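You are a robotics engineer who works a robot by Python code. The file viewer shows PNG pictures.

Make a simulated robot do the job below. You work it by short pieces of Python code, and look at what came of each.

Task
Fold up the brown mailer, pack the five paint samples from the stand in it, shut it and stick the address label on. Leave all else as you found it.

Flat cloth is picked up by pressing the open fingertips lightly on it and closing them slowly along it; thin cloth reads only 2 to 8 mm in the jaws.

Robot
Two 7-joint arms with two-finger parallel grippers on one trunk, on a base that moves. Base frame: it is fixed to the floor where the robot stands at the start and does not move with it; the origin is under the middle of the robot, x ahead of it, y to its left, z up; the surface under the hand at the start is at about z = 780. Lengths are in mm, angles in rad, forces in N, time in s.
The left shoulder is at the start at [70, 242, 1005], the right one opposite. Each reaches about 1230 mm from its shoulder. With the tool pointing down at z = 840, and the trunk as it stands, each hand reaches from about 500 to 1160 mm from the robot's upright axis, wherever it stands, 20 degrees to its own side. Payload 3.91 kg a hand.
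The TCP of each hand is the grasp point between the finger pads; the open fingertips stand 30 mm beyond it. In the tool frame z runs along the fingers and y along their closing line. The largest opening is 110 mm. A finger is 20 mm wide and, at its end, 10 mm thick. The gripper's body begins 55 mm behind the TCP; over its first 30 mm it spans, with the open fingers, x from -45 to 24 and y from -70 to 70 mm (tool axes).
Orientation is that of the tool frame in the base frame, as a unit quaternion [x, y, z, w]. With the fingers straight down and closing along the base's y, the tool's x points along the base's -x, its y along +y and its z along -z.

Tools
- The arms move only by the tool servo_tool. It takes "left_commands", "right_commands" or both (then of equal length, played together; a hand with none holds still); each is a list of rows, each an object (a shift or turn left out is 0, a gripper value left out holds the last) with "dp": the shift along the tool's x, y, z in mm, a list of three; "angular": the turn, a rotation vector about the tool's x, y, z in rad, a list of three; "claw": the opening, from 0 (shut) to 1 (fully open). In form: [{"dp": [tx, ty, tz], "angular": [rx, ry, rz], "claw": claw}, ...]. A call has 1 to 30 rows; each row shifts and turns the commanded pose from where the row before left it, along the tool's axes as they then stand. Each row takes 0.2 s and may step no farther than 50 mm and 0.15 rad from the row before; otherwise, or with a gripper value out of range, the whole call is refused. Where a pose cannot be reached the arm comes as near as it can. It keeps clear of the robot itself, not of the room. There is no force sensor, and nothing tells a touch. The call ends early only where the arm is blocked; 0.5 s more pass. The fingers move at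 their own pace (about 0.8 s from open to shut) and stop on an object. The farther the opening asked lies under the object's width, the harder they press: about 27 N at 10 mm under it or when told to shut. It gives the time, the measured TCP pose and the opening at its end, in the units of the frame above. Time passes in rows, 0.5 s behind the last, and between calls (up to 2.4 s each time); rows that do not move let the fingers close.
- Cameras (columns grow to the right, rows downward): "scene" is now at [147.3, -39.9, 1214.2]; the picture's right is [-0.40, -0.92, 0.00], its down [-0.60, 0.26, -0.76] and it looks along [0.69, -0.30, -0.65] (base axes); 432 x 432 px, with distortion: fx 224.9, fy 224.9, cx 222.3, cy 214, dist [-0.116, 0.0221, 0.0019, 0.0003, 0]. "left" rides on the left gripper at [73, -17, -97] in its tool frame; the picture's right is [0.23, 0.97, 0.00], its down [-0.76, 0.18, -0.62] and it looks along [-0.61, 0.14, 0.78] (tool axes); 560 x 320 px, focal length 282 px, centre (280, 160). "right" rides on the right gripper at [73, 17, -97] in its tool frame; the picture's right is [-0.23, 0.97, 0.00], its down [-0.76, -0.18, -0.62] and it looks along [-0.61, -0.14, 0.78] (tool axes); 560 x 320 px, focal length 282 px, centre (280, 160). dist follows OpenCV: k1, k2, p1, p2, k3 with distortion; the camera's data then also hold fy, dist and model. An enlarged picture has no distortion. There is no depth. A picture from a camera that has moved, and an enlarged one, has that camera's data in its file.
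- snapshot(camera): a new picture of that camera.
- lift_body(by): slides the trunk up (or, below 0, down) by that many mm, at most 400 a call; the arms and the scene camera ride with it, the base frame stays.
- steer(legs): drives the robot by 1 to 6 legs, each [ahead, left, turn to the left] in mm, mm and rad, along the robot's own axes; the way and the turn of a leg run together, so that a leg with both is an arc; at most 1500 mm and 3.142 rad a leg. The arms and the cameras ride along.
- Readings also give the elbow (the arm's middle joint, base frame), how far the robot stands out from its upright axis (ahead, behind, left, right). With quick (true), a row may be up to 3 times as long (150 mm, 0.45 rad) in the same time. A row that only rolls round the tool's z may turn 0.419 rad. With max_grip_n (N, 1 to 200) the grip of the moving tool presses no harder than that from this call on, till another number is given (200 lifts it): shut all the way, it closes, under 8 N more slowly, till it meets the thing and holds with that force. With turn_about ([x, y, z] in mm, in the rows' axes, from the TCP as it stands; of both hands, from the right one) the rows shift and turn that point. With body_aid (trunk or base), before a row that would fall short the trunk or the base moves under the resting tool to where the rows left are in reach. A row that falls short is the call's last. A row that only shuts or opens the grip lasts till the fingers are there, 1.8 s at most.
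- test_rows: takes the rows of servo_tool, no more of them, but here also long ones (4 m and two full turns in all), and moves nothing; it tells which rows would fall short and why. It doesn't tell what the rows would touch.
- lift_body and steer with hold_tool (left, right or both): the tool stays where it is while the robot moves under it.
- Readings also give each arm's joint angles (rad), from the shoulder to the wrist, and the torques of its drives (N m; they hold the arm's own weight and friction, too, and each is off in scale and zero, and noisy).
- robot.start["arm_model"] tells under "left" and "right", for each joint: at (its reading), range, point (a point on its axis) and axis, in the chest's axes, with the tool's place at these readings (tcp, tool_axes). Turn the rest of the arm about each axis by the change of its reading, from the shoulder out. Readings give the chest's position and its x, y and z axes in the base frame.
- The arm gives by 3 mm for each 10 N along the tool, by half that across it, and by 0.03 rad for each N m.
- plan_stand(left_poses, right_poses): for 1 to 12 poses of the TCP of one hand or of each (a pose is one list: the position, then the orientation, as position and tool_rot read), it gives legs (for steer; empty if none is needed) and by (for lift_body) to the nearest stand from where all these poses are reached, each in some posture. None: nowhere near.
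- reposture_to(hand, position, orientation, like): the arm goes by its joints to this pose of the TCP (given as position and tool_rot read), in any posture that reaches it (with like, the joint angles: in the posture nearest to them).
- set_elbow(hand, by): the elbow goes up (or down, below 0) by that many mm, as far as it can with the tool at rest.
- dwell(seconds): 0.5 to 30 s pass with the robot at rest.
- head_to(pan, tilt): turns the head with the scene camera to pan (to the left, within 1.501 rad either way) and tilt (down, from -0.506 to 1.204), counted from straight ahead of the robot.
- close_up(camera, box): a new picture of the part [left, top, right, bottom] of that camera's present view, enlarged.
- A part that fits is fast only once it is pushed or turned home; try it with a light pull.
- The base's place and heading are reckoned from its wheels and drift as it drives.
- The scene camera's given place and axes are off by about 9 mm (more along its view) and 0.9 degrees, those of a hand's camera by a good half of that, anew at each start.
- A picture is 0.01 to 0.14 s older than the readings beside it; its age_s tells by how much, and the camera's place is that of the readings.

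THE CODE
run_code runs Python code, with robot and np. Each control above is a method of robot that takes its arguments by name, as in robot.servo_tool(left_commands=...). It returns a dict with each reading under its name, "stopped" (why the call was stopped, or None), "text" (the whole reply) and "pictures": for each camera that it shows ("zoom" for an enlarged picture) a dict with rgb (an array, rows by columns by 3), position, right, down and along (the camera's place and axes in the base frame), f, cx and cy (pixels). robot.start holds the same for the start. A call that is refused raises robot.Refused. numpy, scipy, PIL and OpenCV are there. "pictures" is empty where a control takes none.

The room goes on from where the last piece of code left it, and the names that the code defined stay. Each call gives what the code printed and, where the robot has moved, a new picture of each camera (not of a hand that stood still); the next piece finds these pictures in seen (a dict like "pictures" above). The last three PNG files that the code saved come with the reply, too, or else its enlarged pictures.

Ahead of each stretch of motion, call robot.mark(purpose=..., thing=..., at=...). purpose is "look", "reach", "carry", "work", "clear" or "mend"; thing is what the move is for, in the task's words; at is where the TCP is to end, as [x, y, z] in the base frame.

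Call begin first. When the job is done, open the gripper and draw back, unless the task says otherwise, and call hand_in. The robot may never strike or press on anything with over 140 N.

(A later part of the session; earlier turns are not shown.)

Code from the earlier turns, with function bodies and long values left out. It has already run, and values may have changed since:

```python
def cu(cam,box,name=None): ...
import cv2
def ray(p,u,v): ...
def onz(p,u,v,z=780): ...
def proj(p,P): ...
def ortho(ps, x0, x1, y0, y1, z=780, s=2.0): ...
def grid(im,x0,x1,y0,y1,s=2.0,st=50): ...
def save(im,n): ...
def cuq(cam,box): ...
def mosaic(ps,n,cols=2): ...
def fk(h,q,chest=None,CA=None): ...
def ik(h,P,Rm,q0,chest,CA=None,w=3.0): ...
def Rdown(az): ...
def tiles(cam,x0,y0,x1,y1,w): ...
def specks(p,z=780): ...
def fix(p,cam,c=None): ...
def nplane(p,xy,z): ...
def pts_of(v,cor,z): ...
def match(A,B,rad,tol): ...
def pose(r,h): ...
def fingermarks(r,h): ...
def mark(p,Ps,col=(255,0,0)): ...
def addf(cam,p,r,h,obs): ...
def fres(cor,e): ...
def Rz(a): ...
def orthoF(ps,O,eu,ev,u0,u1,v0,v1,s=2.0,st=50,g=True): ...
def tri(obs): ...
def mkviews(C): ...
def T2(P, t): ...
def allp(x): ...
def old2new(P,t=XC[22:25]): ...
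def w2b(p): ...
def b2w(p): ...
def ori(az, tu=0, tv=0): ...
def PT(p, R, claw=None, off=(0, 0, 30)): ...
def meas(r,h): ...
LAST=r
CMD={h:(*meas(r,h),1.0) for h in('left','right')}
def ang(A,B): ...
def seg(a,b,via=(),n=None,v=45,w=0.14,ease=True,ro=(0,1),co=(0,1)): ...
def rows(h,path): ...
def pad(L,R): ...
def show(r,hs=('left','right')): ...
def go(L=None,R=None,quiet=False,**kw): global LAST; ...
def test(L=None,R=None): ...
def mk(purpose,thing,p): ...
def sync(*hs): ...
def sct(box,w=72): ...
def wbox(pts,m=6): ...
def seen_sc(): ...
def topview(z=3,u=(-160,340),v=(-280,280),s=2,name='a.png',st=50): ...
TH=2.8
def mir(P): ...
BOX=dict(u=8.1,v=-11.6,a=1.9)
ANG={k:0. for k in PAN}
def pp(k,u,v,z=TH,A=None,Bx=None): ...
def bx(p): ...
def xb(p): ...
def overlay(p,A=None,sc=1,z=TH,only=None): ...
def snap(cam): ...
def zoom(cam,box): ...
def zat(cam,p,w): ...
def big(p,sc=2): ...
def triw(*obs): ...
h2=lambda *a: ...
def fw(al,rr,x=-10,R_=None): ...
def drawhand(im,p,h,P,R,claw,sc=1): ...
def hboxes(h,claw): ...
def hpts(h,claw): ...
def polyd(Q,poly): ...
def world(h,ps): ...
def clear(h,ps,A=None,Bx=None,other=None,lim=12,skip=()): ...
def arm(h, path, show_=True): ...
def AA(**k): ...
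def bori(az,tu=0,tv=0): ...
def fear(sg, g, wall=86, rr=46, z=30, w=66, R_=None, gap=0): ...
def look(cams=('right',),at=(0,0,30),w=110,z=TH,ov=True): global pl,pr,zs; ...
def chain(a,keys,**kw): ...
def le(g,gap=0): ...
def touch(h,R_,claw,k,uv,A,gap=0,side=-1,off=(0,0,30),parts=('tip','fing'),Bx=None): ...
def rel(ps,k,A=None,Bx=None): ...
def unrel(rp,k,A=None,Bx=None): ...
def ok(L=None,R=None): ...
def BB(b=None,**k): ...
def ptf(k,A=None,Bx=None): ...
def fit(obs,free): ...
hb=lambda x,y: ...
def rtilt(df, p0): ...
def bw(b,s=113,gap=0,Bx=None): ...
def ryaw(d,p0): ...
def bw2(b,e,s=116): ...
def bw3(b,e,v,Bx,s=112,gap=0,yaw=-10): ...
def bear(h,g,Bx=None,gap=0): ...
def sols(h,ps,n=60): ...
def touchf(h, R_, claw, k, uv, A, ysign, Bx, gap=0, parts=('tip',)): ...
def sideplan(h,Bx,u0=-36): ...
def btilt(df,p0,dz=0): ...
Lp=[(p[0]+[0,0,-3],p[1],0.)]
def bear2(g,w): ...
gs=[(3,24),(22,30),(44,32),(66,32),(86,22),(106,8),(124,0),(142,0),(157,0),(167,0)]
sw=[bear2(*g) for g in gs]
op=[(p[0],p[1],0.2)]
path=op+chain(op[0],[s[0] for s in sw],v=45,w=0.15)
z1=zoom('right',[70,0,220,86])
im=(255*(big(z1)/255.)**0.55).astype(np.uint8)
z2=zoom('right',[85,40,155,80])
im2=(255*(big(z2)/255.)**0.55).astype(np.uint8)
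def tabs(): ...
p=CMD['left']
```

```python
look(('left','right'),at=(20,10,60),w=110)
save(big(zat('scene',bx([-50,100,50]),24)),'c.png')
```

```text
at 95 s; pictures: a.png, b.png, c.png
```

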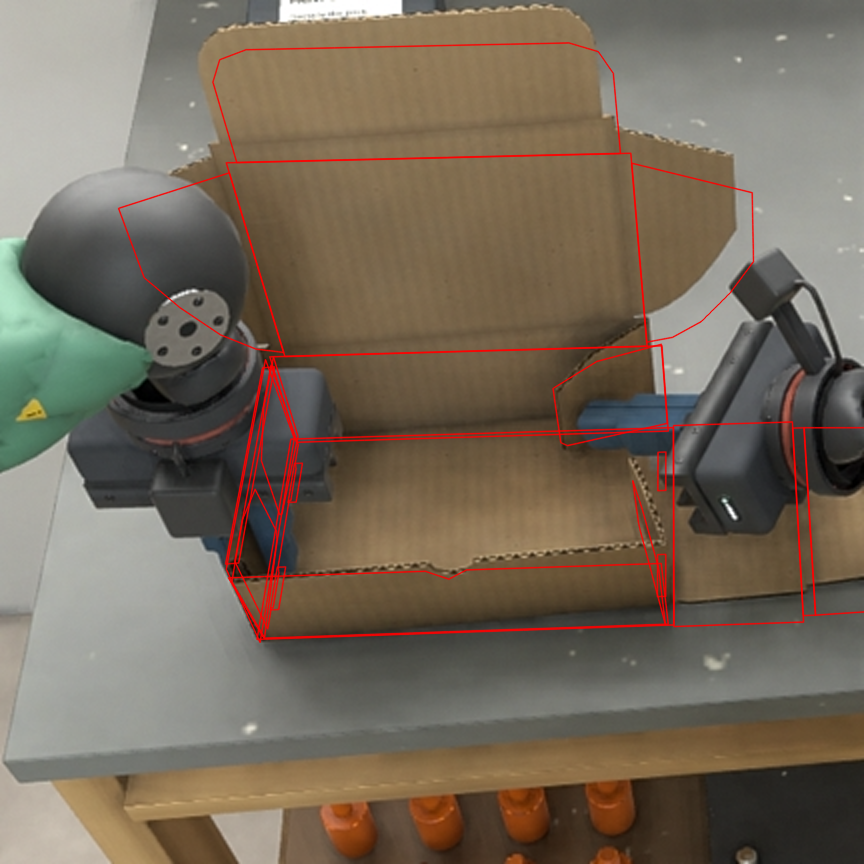

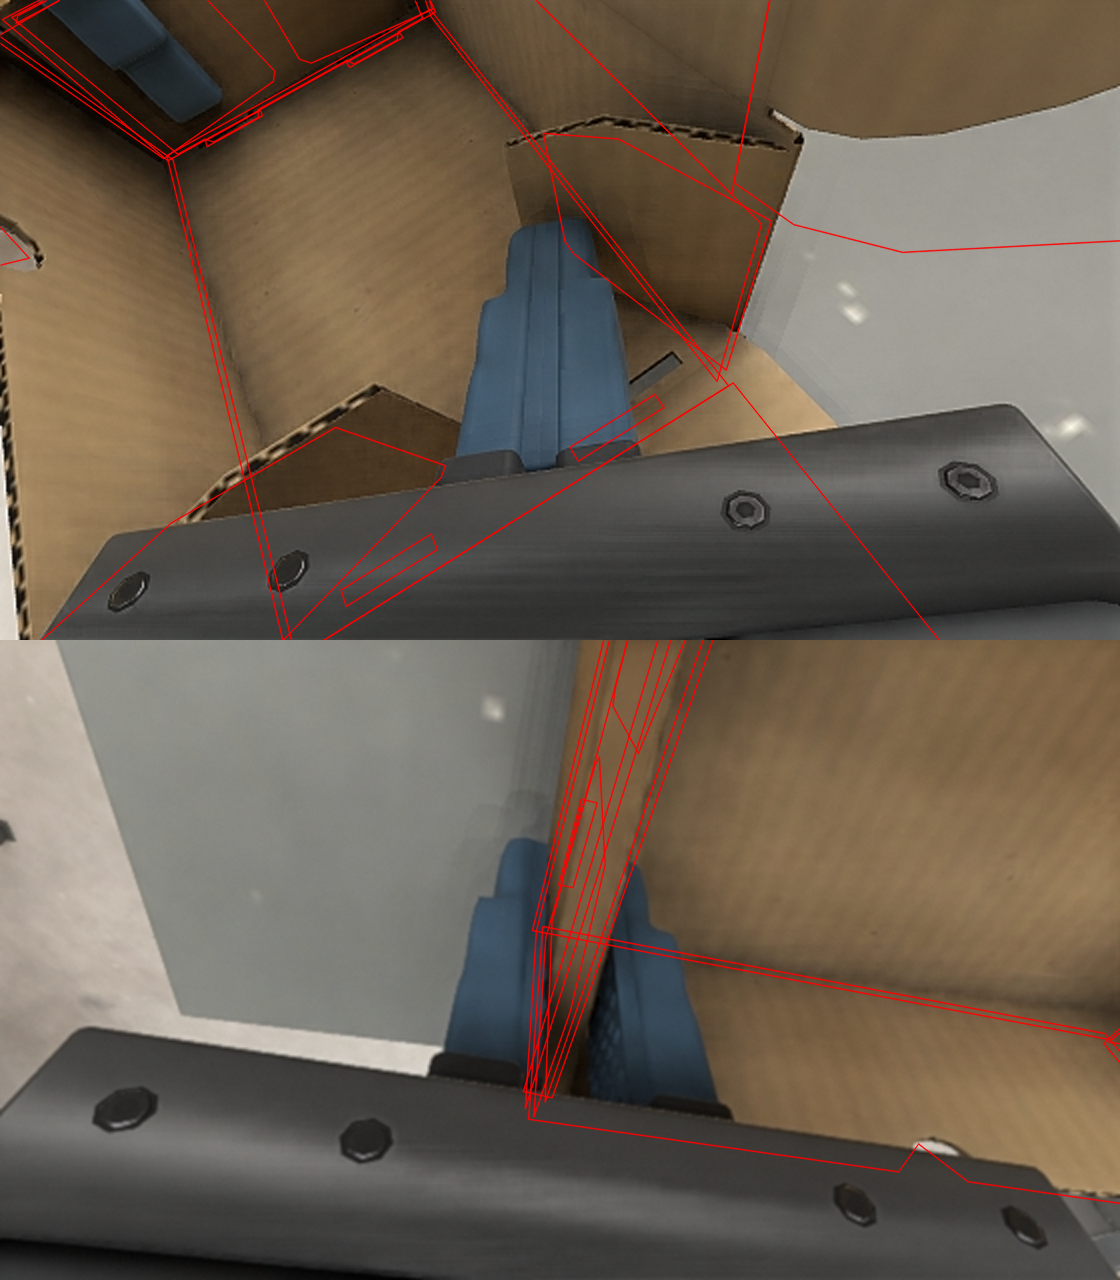

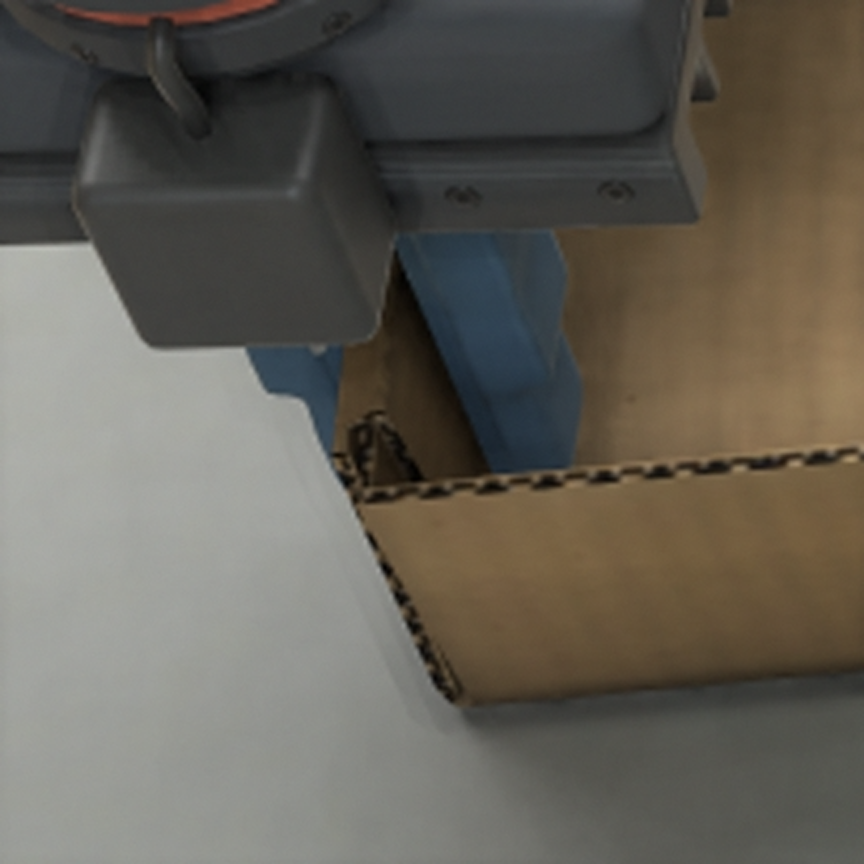

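```python
sync('right'); p0=CMD['right']
Lm=meas(LAST,'left')[0]; print(Lm)
Rq=Rz(np.radians(-3-6))@ori(90,0,63)
spine=np.array([Lm[0]+58*np.cos(np.radians(-2.5)),Lm[1]-58*np.sin(np.radians(2.5))-1.5,0])
hov=PT(spine+[0,0,86],Rq,0.,off=(-10,0,30))
a1=bear2(150,0)[0]; a1=(a1[0]+[0,0,18],a1[1],0.); a2=(a1[0]+[-8,4,36],a1[1],0.)
path=[a1,a2]+seg(a2,hov,via=[a2[0]+[-8,40,22]],v=40)
A=AA(Ber=84,B=82)
for ps in path: print(xb(ps[0]+ps[1][:,2]*30).round(),clear('right',ps,A,other=(*meas(LAST,'left'),0.1)))
pr_=PT(spine+[0,0,68],Rq,0.,off=(-10,0,30)); print(clear('right',pr_,A,other=(*meas(LAST,'left'),0.1)))
arm('right',path); ok(R=path+[pr_])
```

```text
[-25.93 214.55  51.6 ]
[ 37. -70.  49.] {'Ber': ('fing', -1.4)}
[ 29. -67.  85.] {}
[ 26. -55.  90.] {}
[ 23. -29.  96.] {}
[21.  4. 99.] {}
[21. 36. 99.] {}
[22. 69. 98.] {'hand': ('fing/body', 15)}
[23. 95. 96.] {'hand': ('fing/body', 13)}
[ 23. 108.  95.] {'L': ('rail', 10.9), 'hand': ('rail/body', 3)}
{'L': ('rail', 8.4), 'Bel': ('tip', 1.3), 'Ol': ('tip', 1.0), 'Sl': ('tip', -0.8), 'Il': ('tip', -1.3), 'hand': ('rail/body', 3)}
right q [ 0.61  0.3  -0.97  1.6  -1.84  0.77 -0.72] elbow [-313. -365.  155.] card clearance 198 ik err 0.0
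10 rows: every row is in reach
at 95 s; pictures: scene
```

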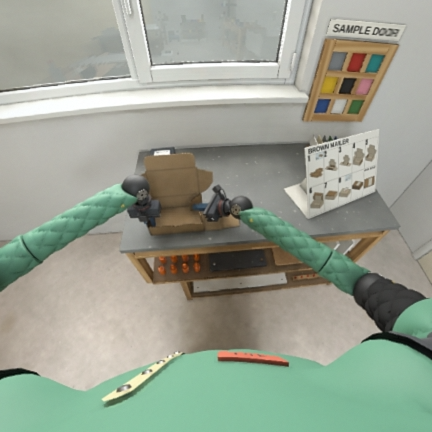

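```python
Rq=Rz(np.radians(-3-6))@ori(90,0,72)
spine=np.array([Lm[0]+55,Lm[1]-2.4-1.5,0])
hov=PT(spine+[0,0,80],Rq,0.,off=(-10,0,30))
a0=bear2(150,0)[0]; a0=(a0[0]+[0,0,8],a0[1],0.)
a1=bear2(128,0)[0]; a1=(a1[0]+[0,0,32],a1[1],0.); a2=(a1[0]+[-3,8,30],a1[1],0.)
path=[a0,a1,a2]+seg(a2,hov,via=[a2[0]+[0,50,8]],v=40)
for ps in path: print(xb(ps[0]+ps[1][:,2]*30).round(),clear('right',ps,A,other=(*meas(LAST,'left'),0.1)))
pr_=PT(spine+[0,0,68],Rq,0.,off=(-10,0,30)); print(clear('right',pr_,A,other=(*meas(LAST,'left'),0.1)))
if ok(R=path+[pr_]):
    mk('reach','left side wall of the mailer',hov); r=go(R=path)
ANG.update(Ber=82,B=80); look(('right',),at=(20,30,60),w=90)
```

```text
[ 37. -70.  39.] {'Ber': ('fing', -1.2)}
[ 28. -84.  65.] {'Ber': ('tip', -0.6)}
[ 25. -76.  95.] {}
[ 24. -62.  97.] {}
[ 22. -35.  98.] {}
[21. -1. 98.] {}
[21. 33. 96.] {}
[20. 66. 94.] {'hand': ('fing/rail', 18)}
[20. 93. 91.] {'hand': ('fing/body', 14)}
[ 20. 107.  90.] {'L': ('body', 11.4), 'Ol': ('tip', 9.7), 'Sl': ('tip', 8.7), 'Il': ('tip', 8.7), 'hand': ('rail/body', 12)}
{'B': ('body', 9.8), 'L': ('rail', 9.9), 'Bel': ('tip', 1.9), 'Ol': ('tip', 1.5), 'Sl': ('tip', -0.5), 'Il': ('tip', -1.4), 'hand': ('rail/body', 12)}
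11 rows: every row is in reach
left tip [-25.9 214.4  21.5] err [ 0.7 -1.3  1.5] rot err [ 0.  -0.2  0.1] w 11.5 q [0.681, 0.77, -1.063, 1.871, -2.204, 1.573, 0.885] elb [-354.  599.  266.]
right tip [ 30.6 212.2  89. ] err [ 1.  -1.5 -0.4] rot err [-0.2  0.2 -0.2] w 0.2 q [0.553, 0.305, -0.953, 1.592, -1.669, 0.654, -0.913] elb [-337. -374.  140.]
at 97 s; pictures: scene, right, a.png, b.png
```

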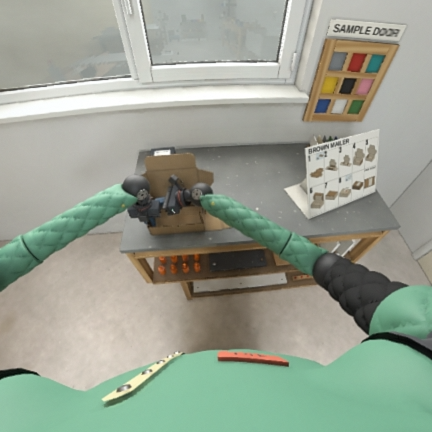

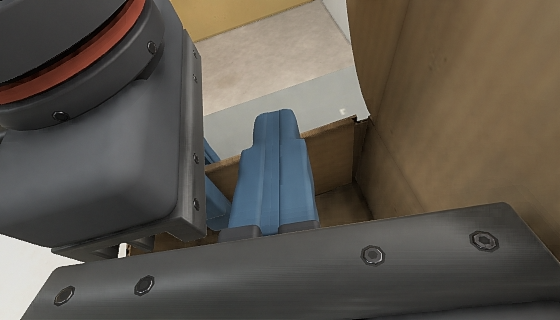

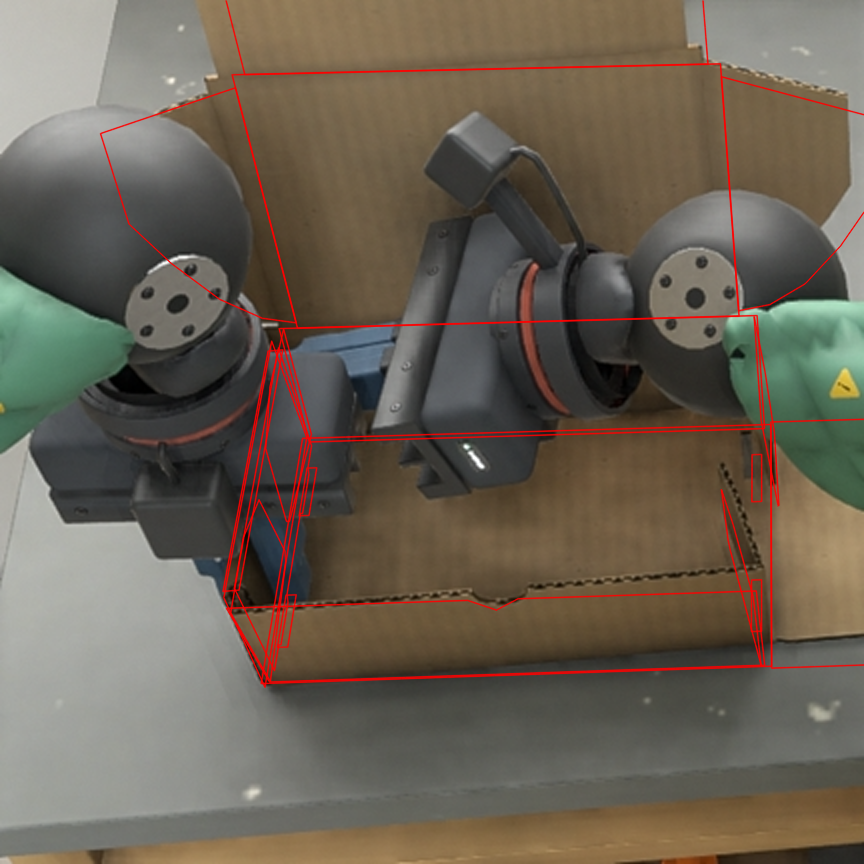

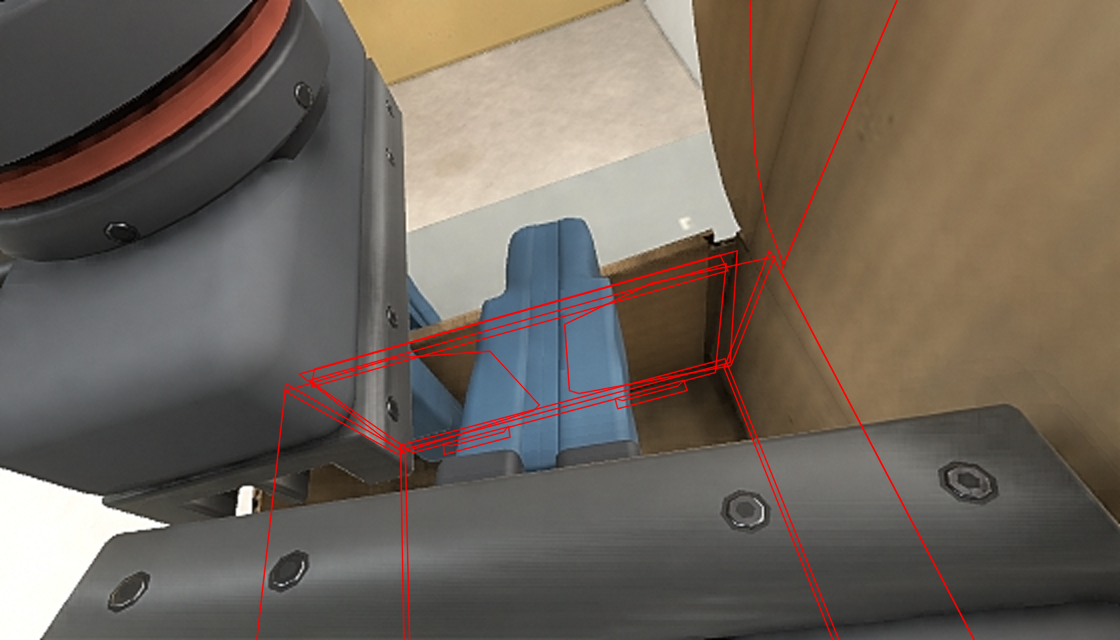

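```python
pl=snap('left'); p,R_=meas(LAST,'right')
im=big(pl)
for o in ([-10,10,30],[-10,-10,30]):
    X=p+R_@o; print(X)
    for z,col in((X[2],(255,0,0)),(73,(0,255,0))):
        u,v=proj(pl,w2b([X[0],X[1],z]))[0]*2; cv2.circle(im,(int(u),int(v)),3,col,-1)
save(im,'a.png')
```

```text
[ 39.96 207.5   79.5 ]
[ 20.22 210.71  79.55]
at 97 s; pictures: a.png
```

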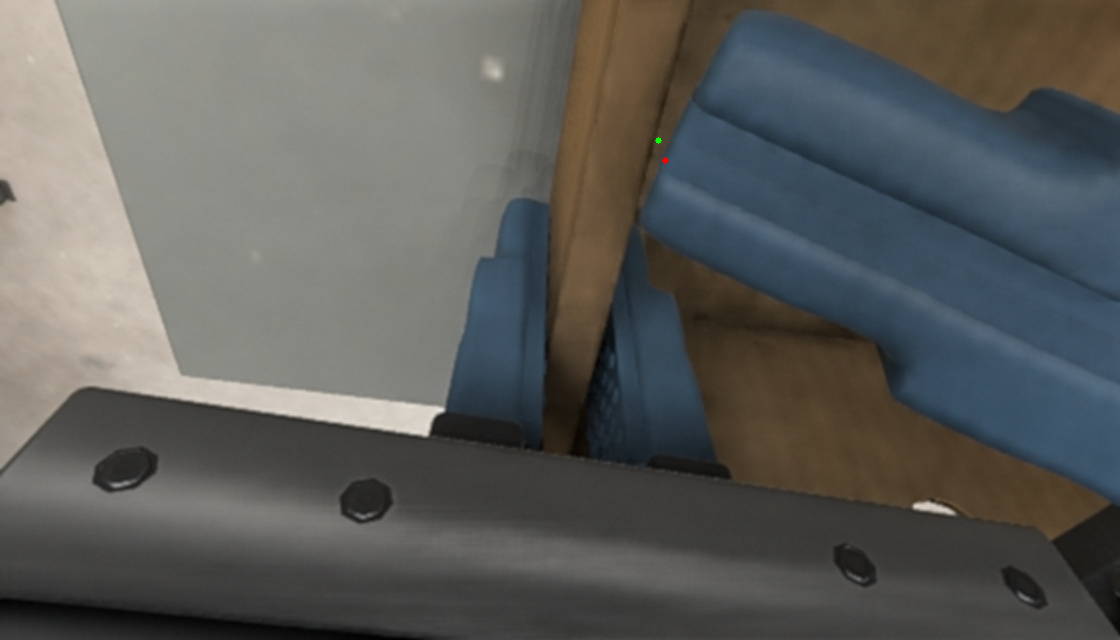

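```python
sync('right'); p=CMD['right']
a=(p[0]+[0,5.5,-3],p[1],0.); b=(p[0]+[0,5.5,-8],p[1],0.); c_=(p[0]+[0,5.5,-12.5],p[1],0.)
mk('work','left side wall of the mailer',c_)
r=go(R=[a,b,c_])
pl=snap('left'); pr=snap('right'); mosaic([big(pl),big(pr)],'b.png',1)
save(big(zat('scene',bx([-50,100,50]),24)),'c.png')
```

```text
left tip [-26.  214.6  21.4] err [ 0.6 -1.1  1.4] rot err [ 0.  -0.2  0.1] w 11.1 q [0.681, 0.77, -1.063, 1.868, -2.206, 1.569, 0.883] elb [-354.  599.  266.]
right tip [ 29.4 218.9  81.7] err [-1.2  1.1  4.9] rot err [ 0.5 -0.2  0.1] w 0.2 q [0.546, 0.291, -0.953, 1.569, -1.651, 0.646, -0.948] elb [-343. -368.  134.]
at 99 s; pictures: scene, right, b.png, c.png
```

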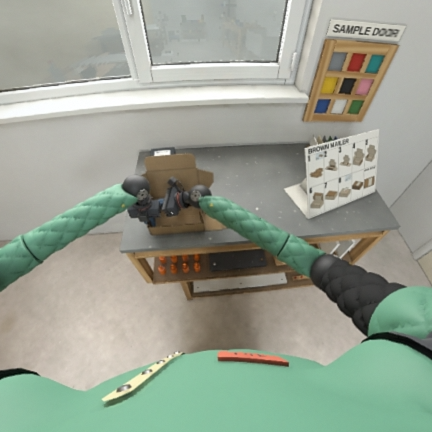

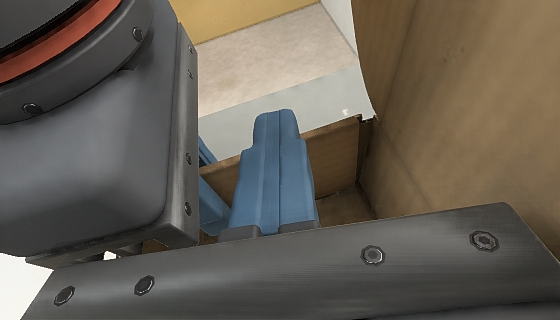

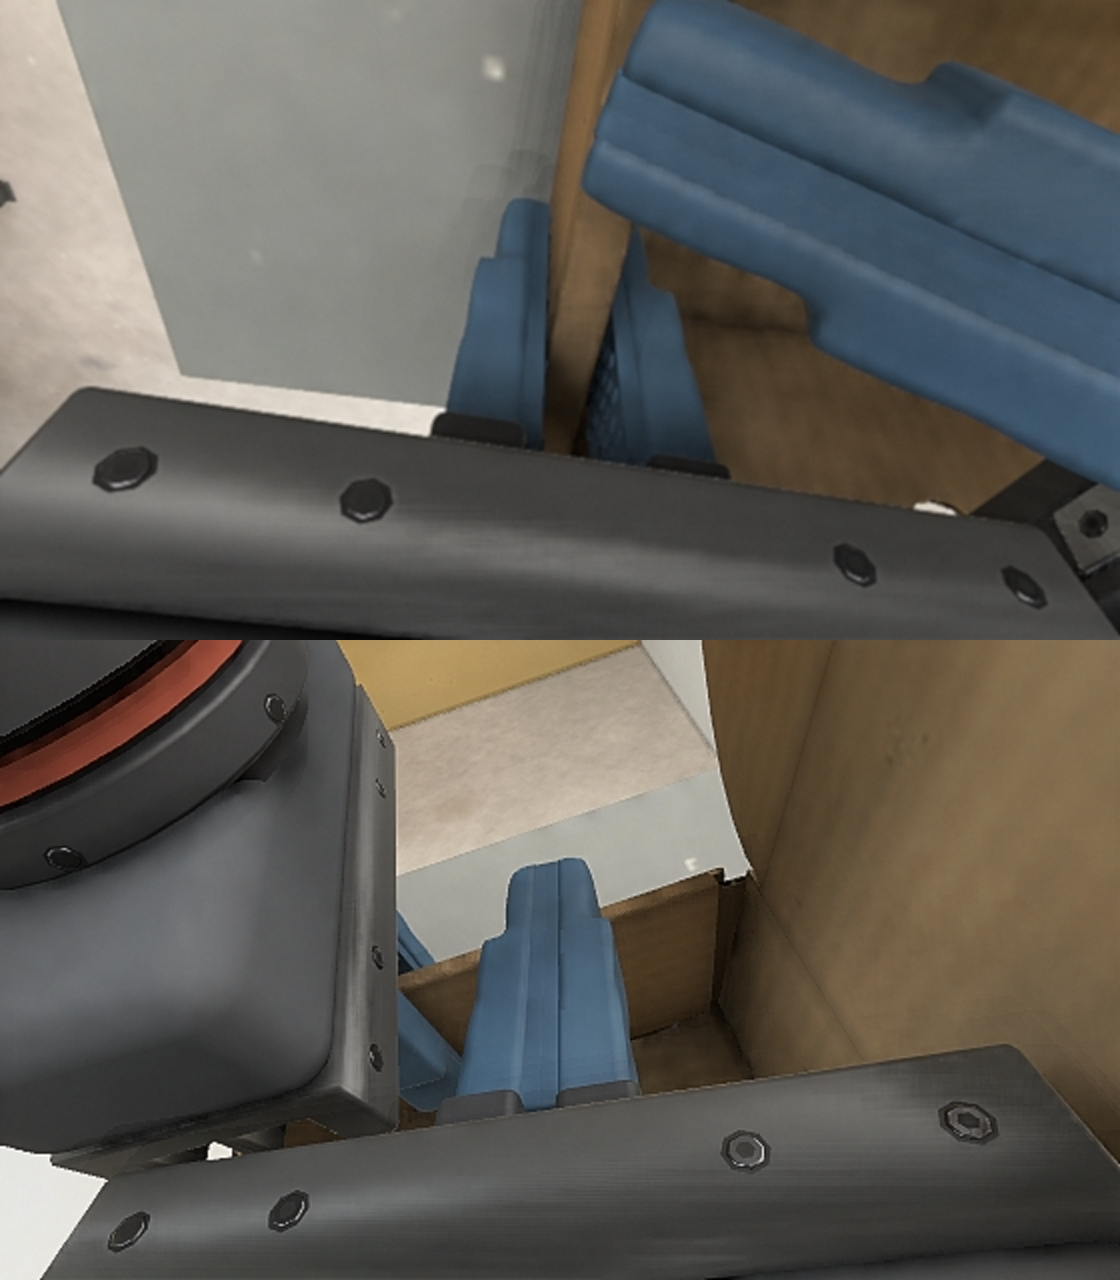

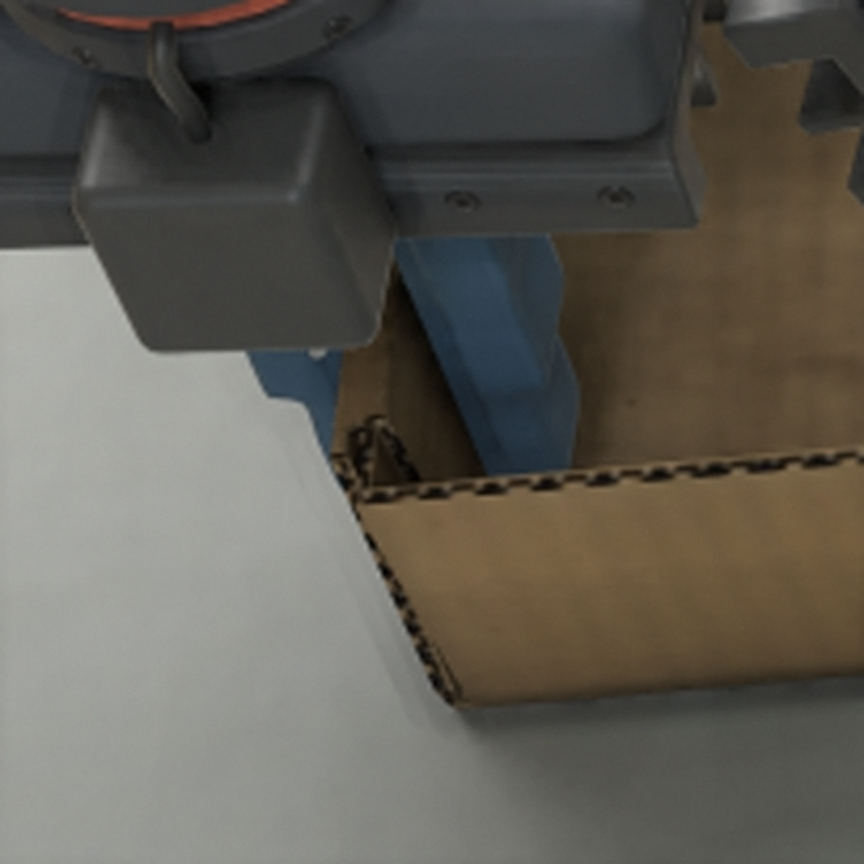

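```python
p=CMD['right']; q=CMD['left']
Rp=[(p[0]+[0,-1.5,6],p[1],0.),(p[0]+[0,-4.2,4],p[1],0.),(p[0]+[0,-4.2,-2],p[1],0.),(p[0]+[0,-4.2,-3],p[1],0.)]
mk('work','left side wall of the mailer',Rp[-1])
r=go(R=Rp)
def ins():
    global pl,pr
    pl=snap('left'); pr=snap('right'); z=zoom('right',[290,100,430,240-60+40]) 
    mosaic([big(pl),(255*(big(zoom('right',[230,100,440,220]))/255.)**0.6).astype(np.uint8)],'b.png',1)
    save(big(zat('scene',bx([-50,100,50]),24)),'c.png')
ins()
```

```text
left tip [-25.2 214.6  19.6] err [ 1.3 -1.2 -0.4] rot err [ 0.1 -0.3 -0. ] w 10.9 q [0.681, 0.768, -1.063, 1.866, -2.204, 1.571, 0.881] elb [-354.  599.  266.]
right tip [ 29.2 216.4  82.3] err [-1.6  2.7  8.2] rot err [ 1.2 -0.7 -0. ] w 0.2 q [0.539, 0.293, -0.946, 1.567, -1.63, 0.646, -0.977] elb [-344. -366.  134.]
at 100 s; pictures: scene, b.png, c.png
```

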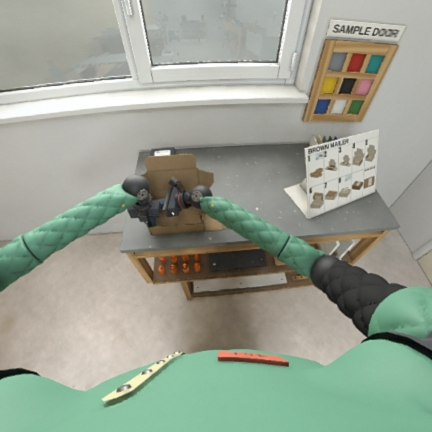

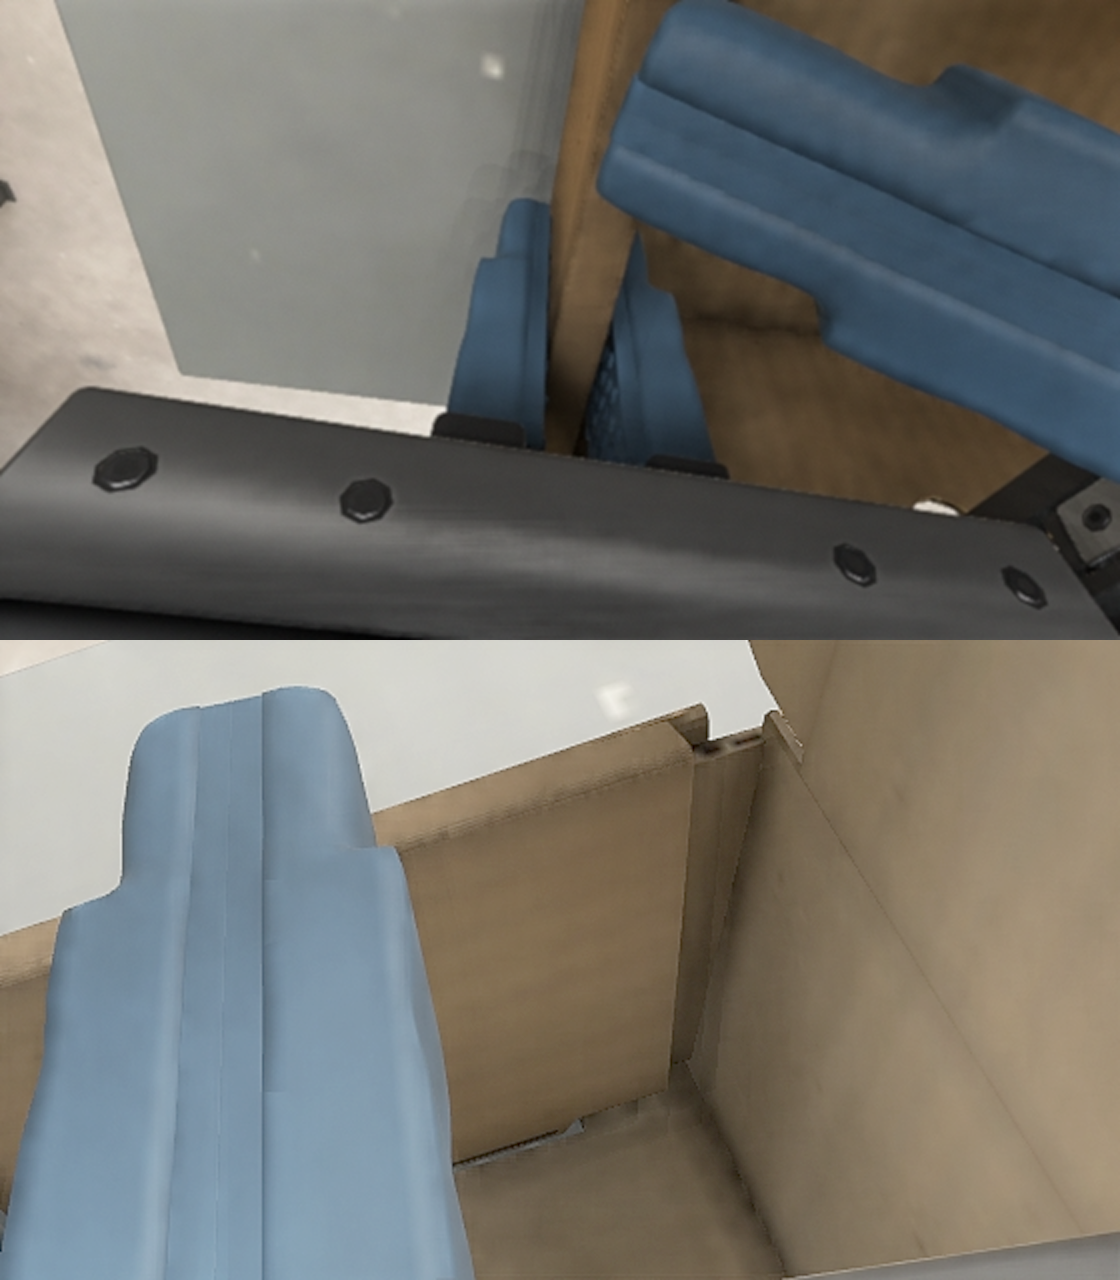

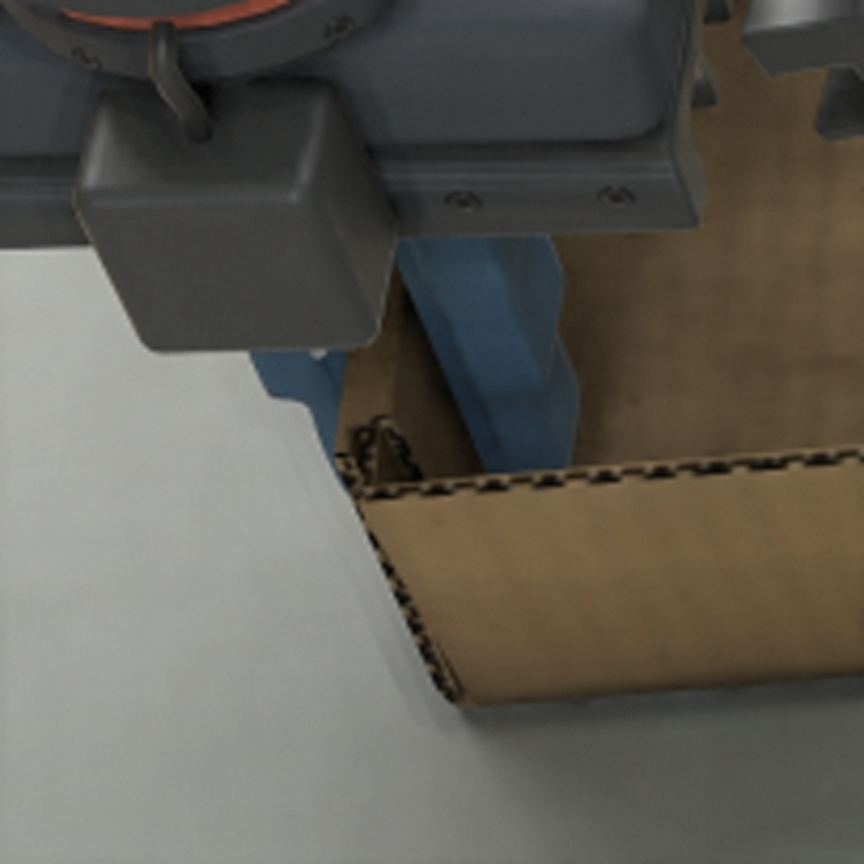

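```python
g=lambda p,sc=2:(255*(big(p,sc)/255.)**0.55).astype(np.uint8)
zA=zoom('right',[305,170,375,210]); zB=zoom('right',[325,100,395,140])
mosaic([g(zA),g(zB)],'a.png',1)
print(zA['position'],b2w(zA['position']))
for n,px in dict(slot_end_in=(583,1133),corner=(690,1060)).items():
    u,v=230+px[0]*210/1120,100+(px[1]-640)*210/1120; print(n,b2w(onz(pr,u,v,783)))
```

```text
[ 548.27 -106.43  972.3 ] [ 28.96 118.11 192.3 ]
slot_end_in [ 54.48 211.04   3.  ]
corner [ 72.06 216.79   3.  ]
at 100 s; pictures: a.png
```

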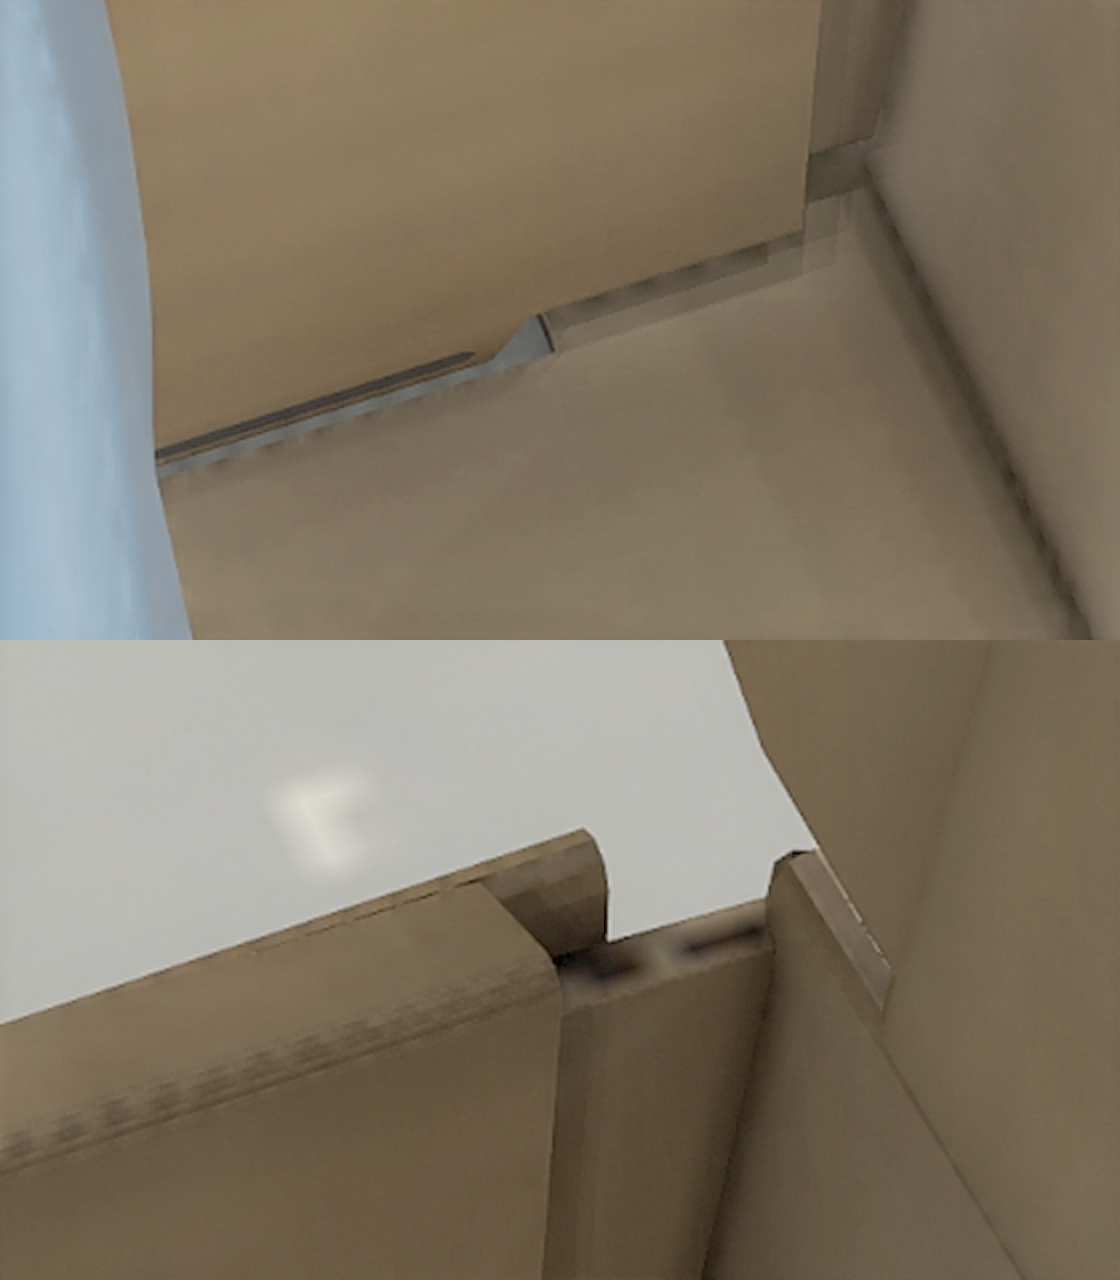

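```python
q=CMD['left']
mk('work','left side wall of the mailer',q)
r=go(L=[(q[0],q[1],0.)],max_grip_n=10)
zA=zoom('right',[305,170,375,210]); zB=zoom('right',[325,100,395,140])
mosaic([g(zA),g(zB)],'a.png',1)
```

```text
left tip [-25.3 214.6  19.4] err [ 1.2 -1.2 -0.6] rot err [ 0.1 -0.3  0.2] w 10.2 q [0.681, 0.766, -1.063, 1.866, -2.206, 1.573, 0.887] elb [-354.  600.  263.]
right tip [ 29.2 216.5  82.3] err [-1.5  2.8  8.1] rot err [ 1.3 -0.7  0.1] w 0.2 q [0.539, 0.291, -0.946, 1.566, -1.628, 0.646, -0.979] elb [-340. -366.  134.]
at 101 s; pictures: scene, a.png
```

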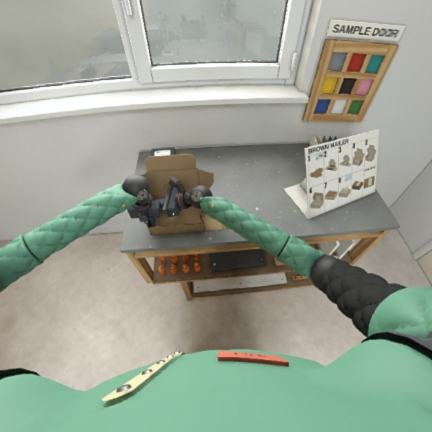

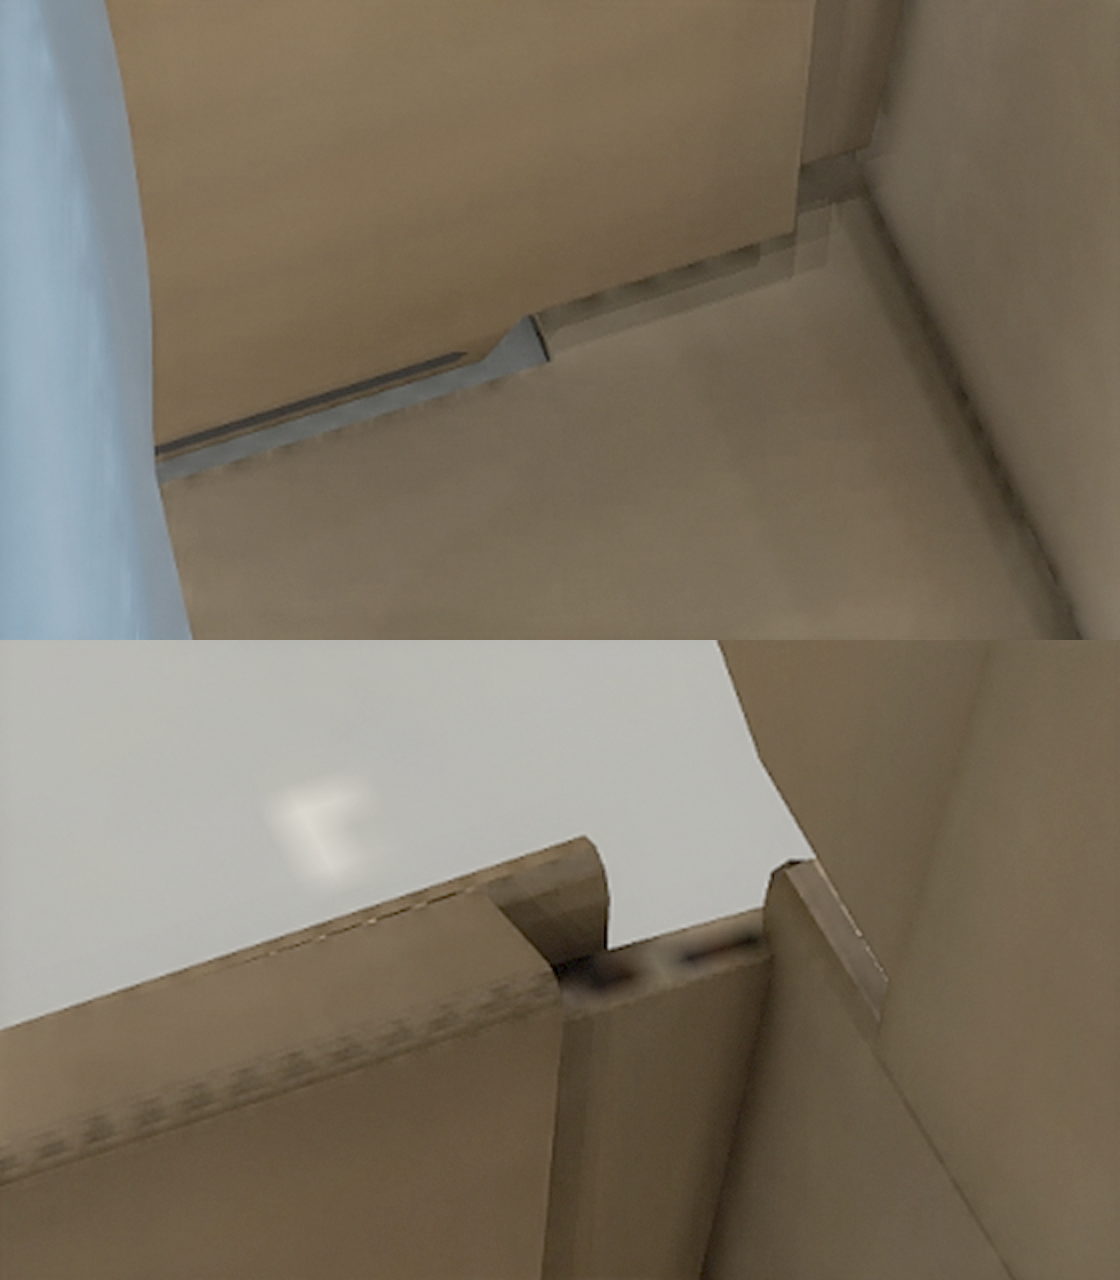

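```python
zs=zat('scene',bx([20,30,60]),90)
BOX.update(a=-0.5,u=7.,v=111.)
pr=snap('right')
fit([(zs,'F',(-134,105,TH),h2(229,609)),(zs,'F',(-134,-105,TH),h2(764,568)),(zs,'Or',(-67.5,-112,TH),h2(778,641)),(zs,'Dr',(236,-155.5,TH),h2(848,97)),(zs,'Fer',(-117,-166.5,TH),h2(722,466)),(zA,'base',(48.5,99.3,TH),h2(549,362)),(zA,'base',(64.5,105,TH),h2(862,190))],['u','v','a','F','B','Fer'])
save(overlay(zs,sc=2),'a.png')
sync('right'); p0=CMD['right']; p0=(p0[0]+[0,0,0],p0[1],0.)
Re=Rz(np.radians(BOX['a']))@ori(90,0,70)
A=AA(Ber=82)
def ears(z,w=48): return PT(bx([-2,-88,z]),Re,w/110,off=(-10,0,30))
up=(p0[0]+[0,-2,12],p0[1],0.)
path=seg(up,ears(70),via=[up[0]+[0,-120,15]],v=45,co=(0.4,0.9))
for ps in path: print(xb(ps[0]+ps[1][:,2]*30).round(),clear('right',ps,A,other=(*meas(LAST,'left'),0.1)))
for z in (66,63,60,57): print(z,clear('right',ears(z),A),clear('right',ears(z),AA(Ber=82,B=92,F=92)))
```

```text
{'u': 7.7, 'v': 110.9, 'a': 0.3, 'F': 84.3, 'B': 81.2, 'Fer': 100.6} res [ 1.1  0.7 -1.6 -0.7  2.4  1.3 -1.5  0.2  0.3  1.   1.4  0.3  0.2 -1.5]
[21. 74. 97.] {'hand': ('fing/body', 15)}
[18. 30. 99.] {}
[ 13. -14.  97.] {}
[  5. -57.  89.] {}
[ -2. -85.  79.] {'Fer': ('tip', 4.1), 'Ber': ('tip', 9.3)}
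66 {'Fer': ('tip', 0.8), 'Ber': ('tip', 5.7)} {'Fer': ('tip', 4.3), 'Ber': ('tip', 8.2), 'Dr': ('rail', 7.9)}
63 {'Fer': ('tip', -0.5), 'Ber': ('tip', 3.2)} {'Fer': ('tip', 1.3), 'Ber': ('tip', 5.4), 'Dr': ('rail', 8.6)}
60 {'Fer': ('tip', -1.2), 'Ber': ('tip', 0.4)} {'Fer': ('tip', -1.4), 'Ber': ('tip', 2.6), 'Dr': ('rail', 9.5)}
57 {'Fer': ('tip', -1.3), 'Ber': ('tip', -0.9)} {'Fer': ('tip', -1.4), 'Ber': ('tip', 0.4), 'Dr': ('rail', 10.6)}
at 101 s; pictures: a.png
```

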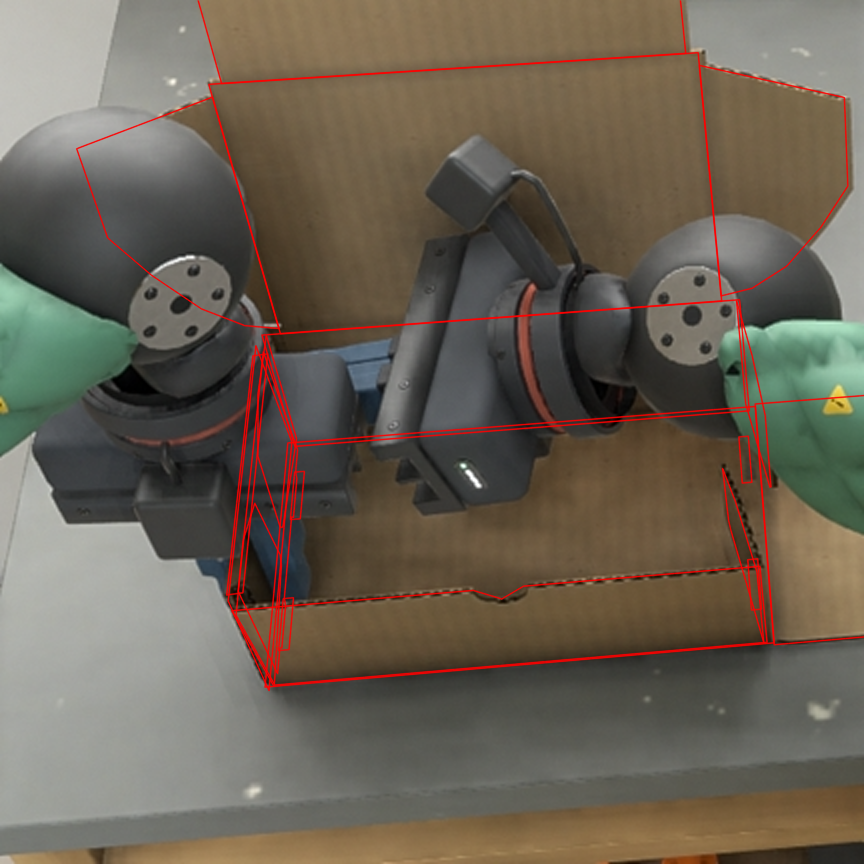

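```python
def ears(B,F,press):
    A=AA(B=B,F=F,Ber=82,Fer=100.6)
    Pb=pp('Ber',66+63.5,-105-29,1.5,A); Pf=pp('Fer',-66.5-64,-105-29,1.5,A)
    y=(Pb-Pf); w=np.linalg.norm(y)-10; y/=np.linalg.norm(y)
    z=np.array([0,np.cos(np.radians(20)),-np.sin(np.radians(20))]); z-=y*(z@y); z/=np.linalg.norm(z)
    R_=np.stack([np.cross(y,z),y,z],1)
    return PT((Pb+Pf)/2-[0,0,press],R_,w/110,off=(-10,0,16)),A
e0,A0_=ears(81.2,84.3,-7)
p0=CMD['right']; up=(p0[0]+[0,-2,12],p0[1],0.)
path=[up]+seg(up,e0,via=[up[0]+[0,-130,18]],v=45,co=(0.3,0.85))
for ps in path: print(xb(ps[0]+ps[1][:,2]*30).round(),clear('right',ps,A0_,other=(*meas(LAST,'left'),0.1)))
for a in [(81.2,84.3,2),(91,91,3)]: ps,A=ears(*a); print(ps[2]*110,clear('right',ps,A))
q=CMD['left']
if ok([(q[0],q[1],9.3/110)],path):
    mk('reach','right ears of the mailer',e0); r=go(L=[(q[0]+[0,0,2],q[1],9.3/110)],R=path,max_grip_n=200)
ANG.update(Ber=82); look(('right',),at=(20,-20,60),w=90)
```

```text
[ 22. 103.  94.] {'hand': ('fing/body', 10)}
[22. 86. 96.] {'hand': ('fing/body', 13)}
[21. 50. 99.] {'hand': ('tip/body', 24)}
[ 18.   6. 100.] {}
[ 13. -38.  96.] {}
[  7. -72.  87.] {}
[  3. -88.  80.] {'Fer': ('tip', 4.7), 'Ber': ('tip', 5.2)}
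82.31067898000065 {'Fer': ('tip', -1.4), 'Ber': ('tip', -1.1)}
63.665183853734256 {'Fer': ('tip', -1.4), 'Ber': ('tip', -1.2)}
7 rows: every row is in reach
left tip [-25.8 214.3  21.6] err [ 0.9 -1.4 -0.4] rot err [-0.   0.1  0.2] w 13.2 q [0.681, 0.771, -1.059, 1.871, -2.197, 1.576, 0.885] elb [-353.  598.  268.]
right tip [10.7 20.4 76.3] err [-0.4 -2.6 -3. ] rot err [-0.9  0.4  0.1] w 82.9 q [0.475, 0.574, -0.841, 1.702, -1.41, 0.81, -1.14] elb [-395. -508.  169.]
at 104 s; pictures: scene, right, left, a.png, b.png
```

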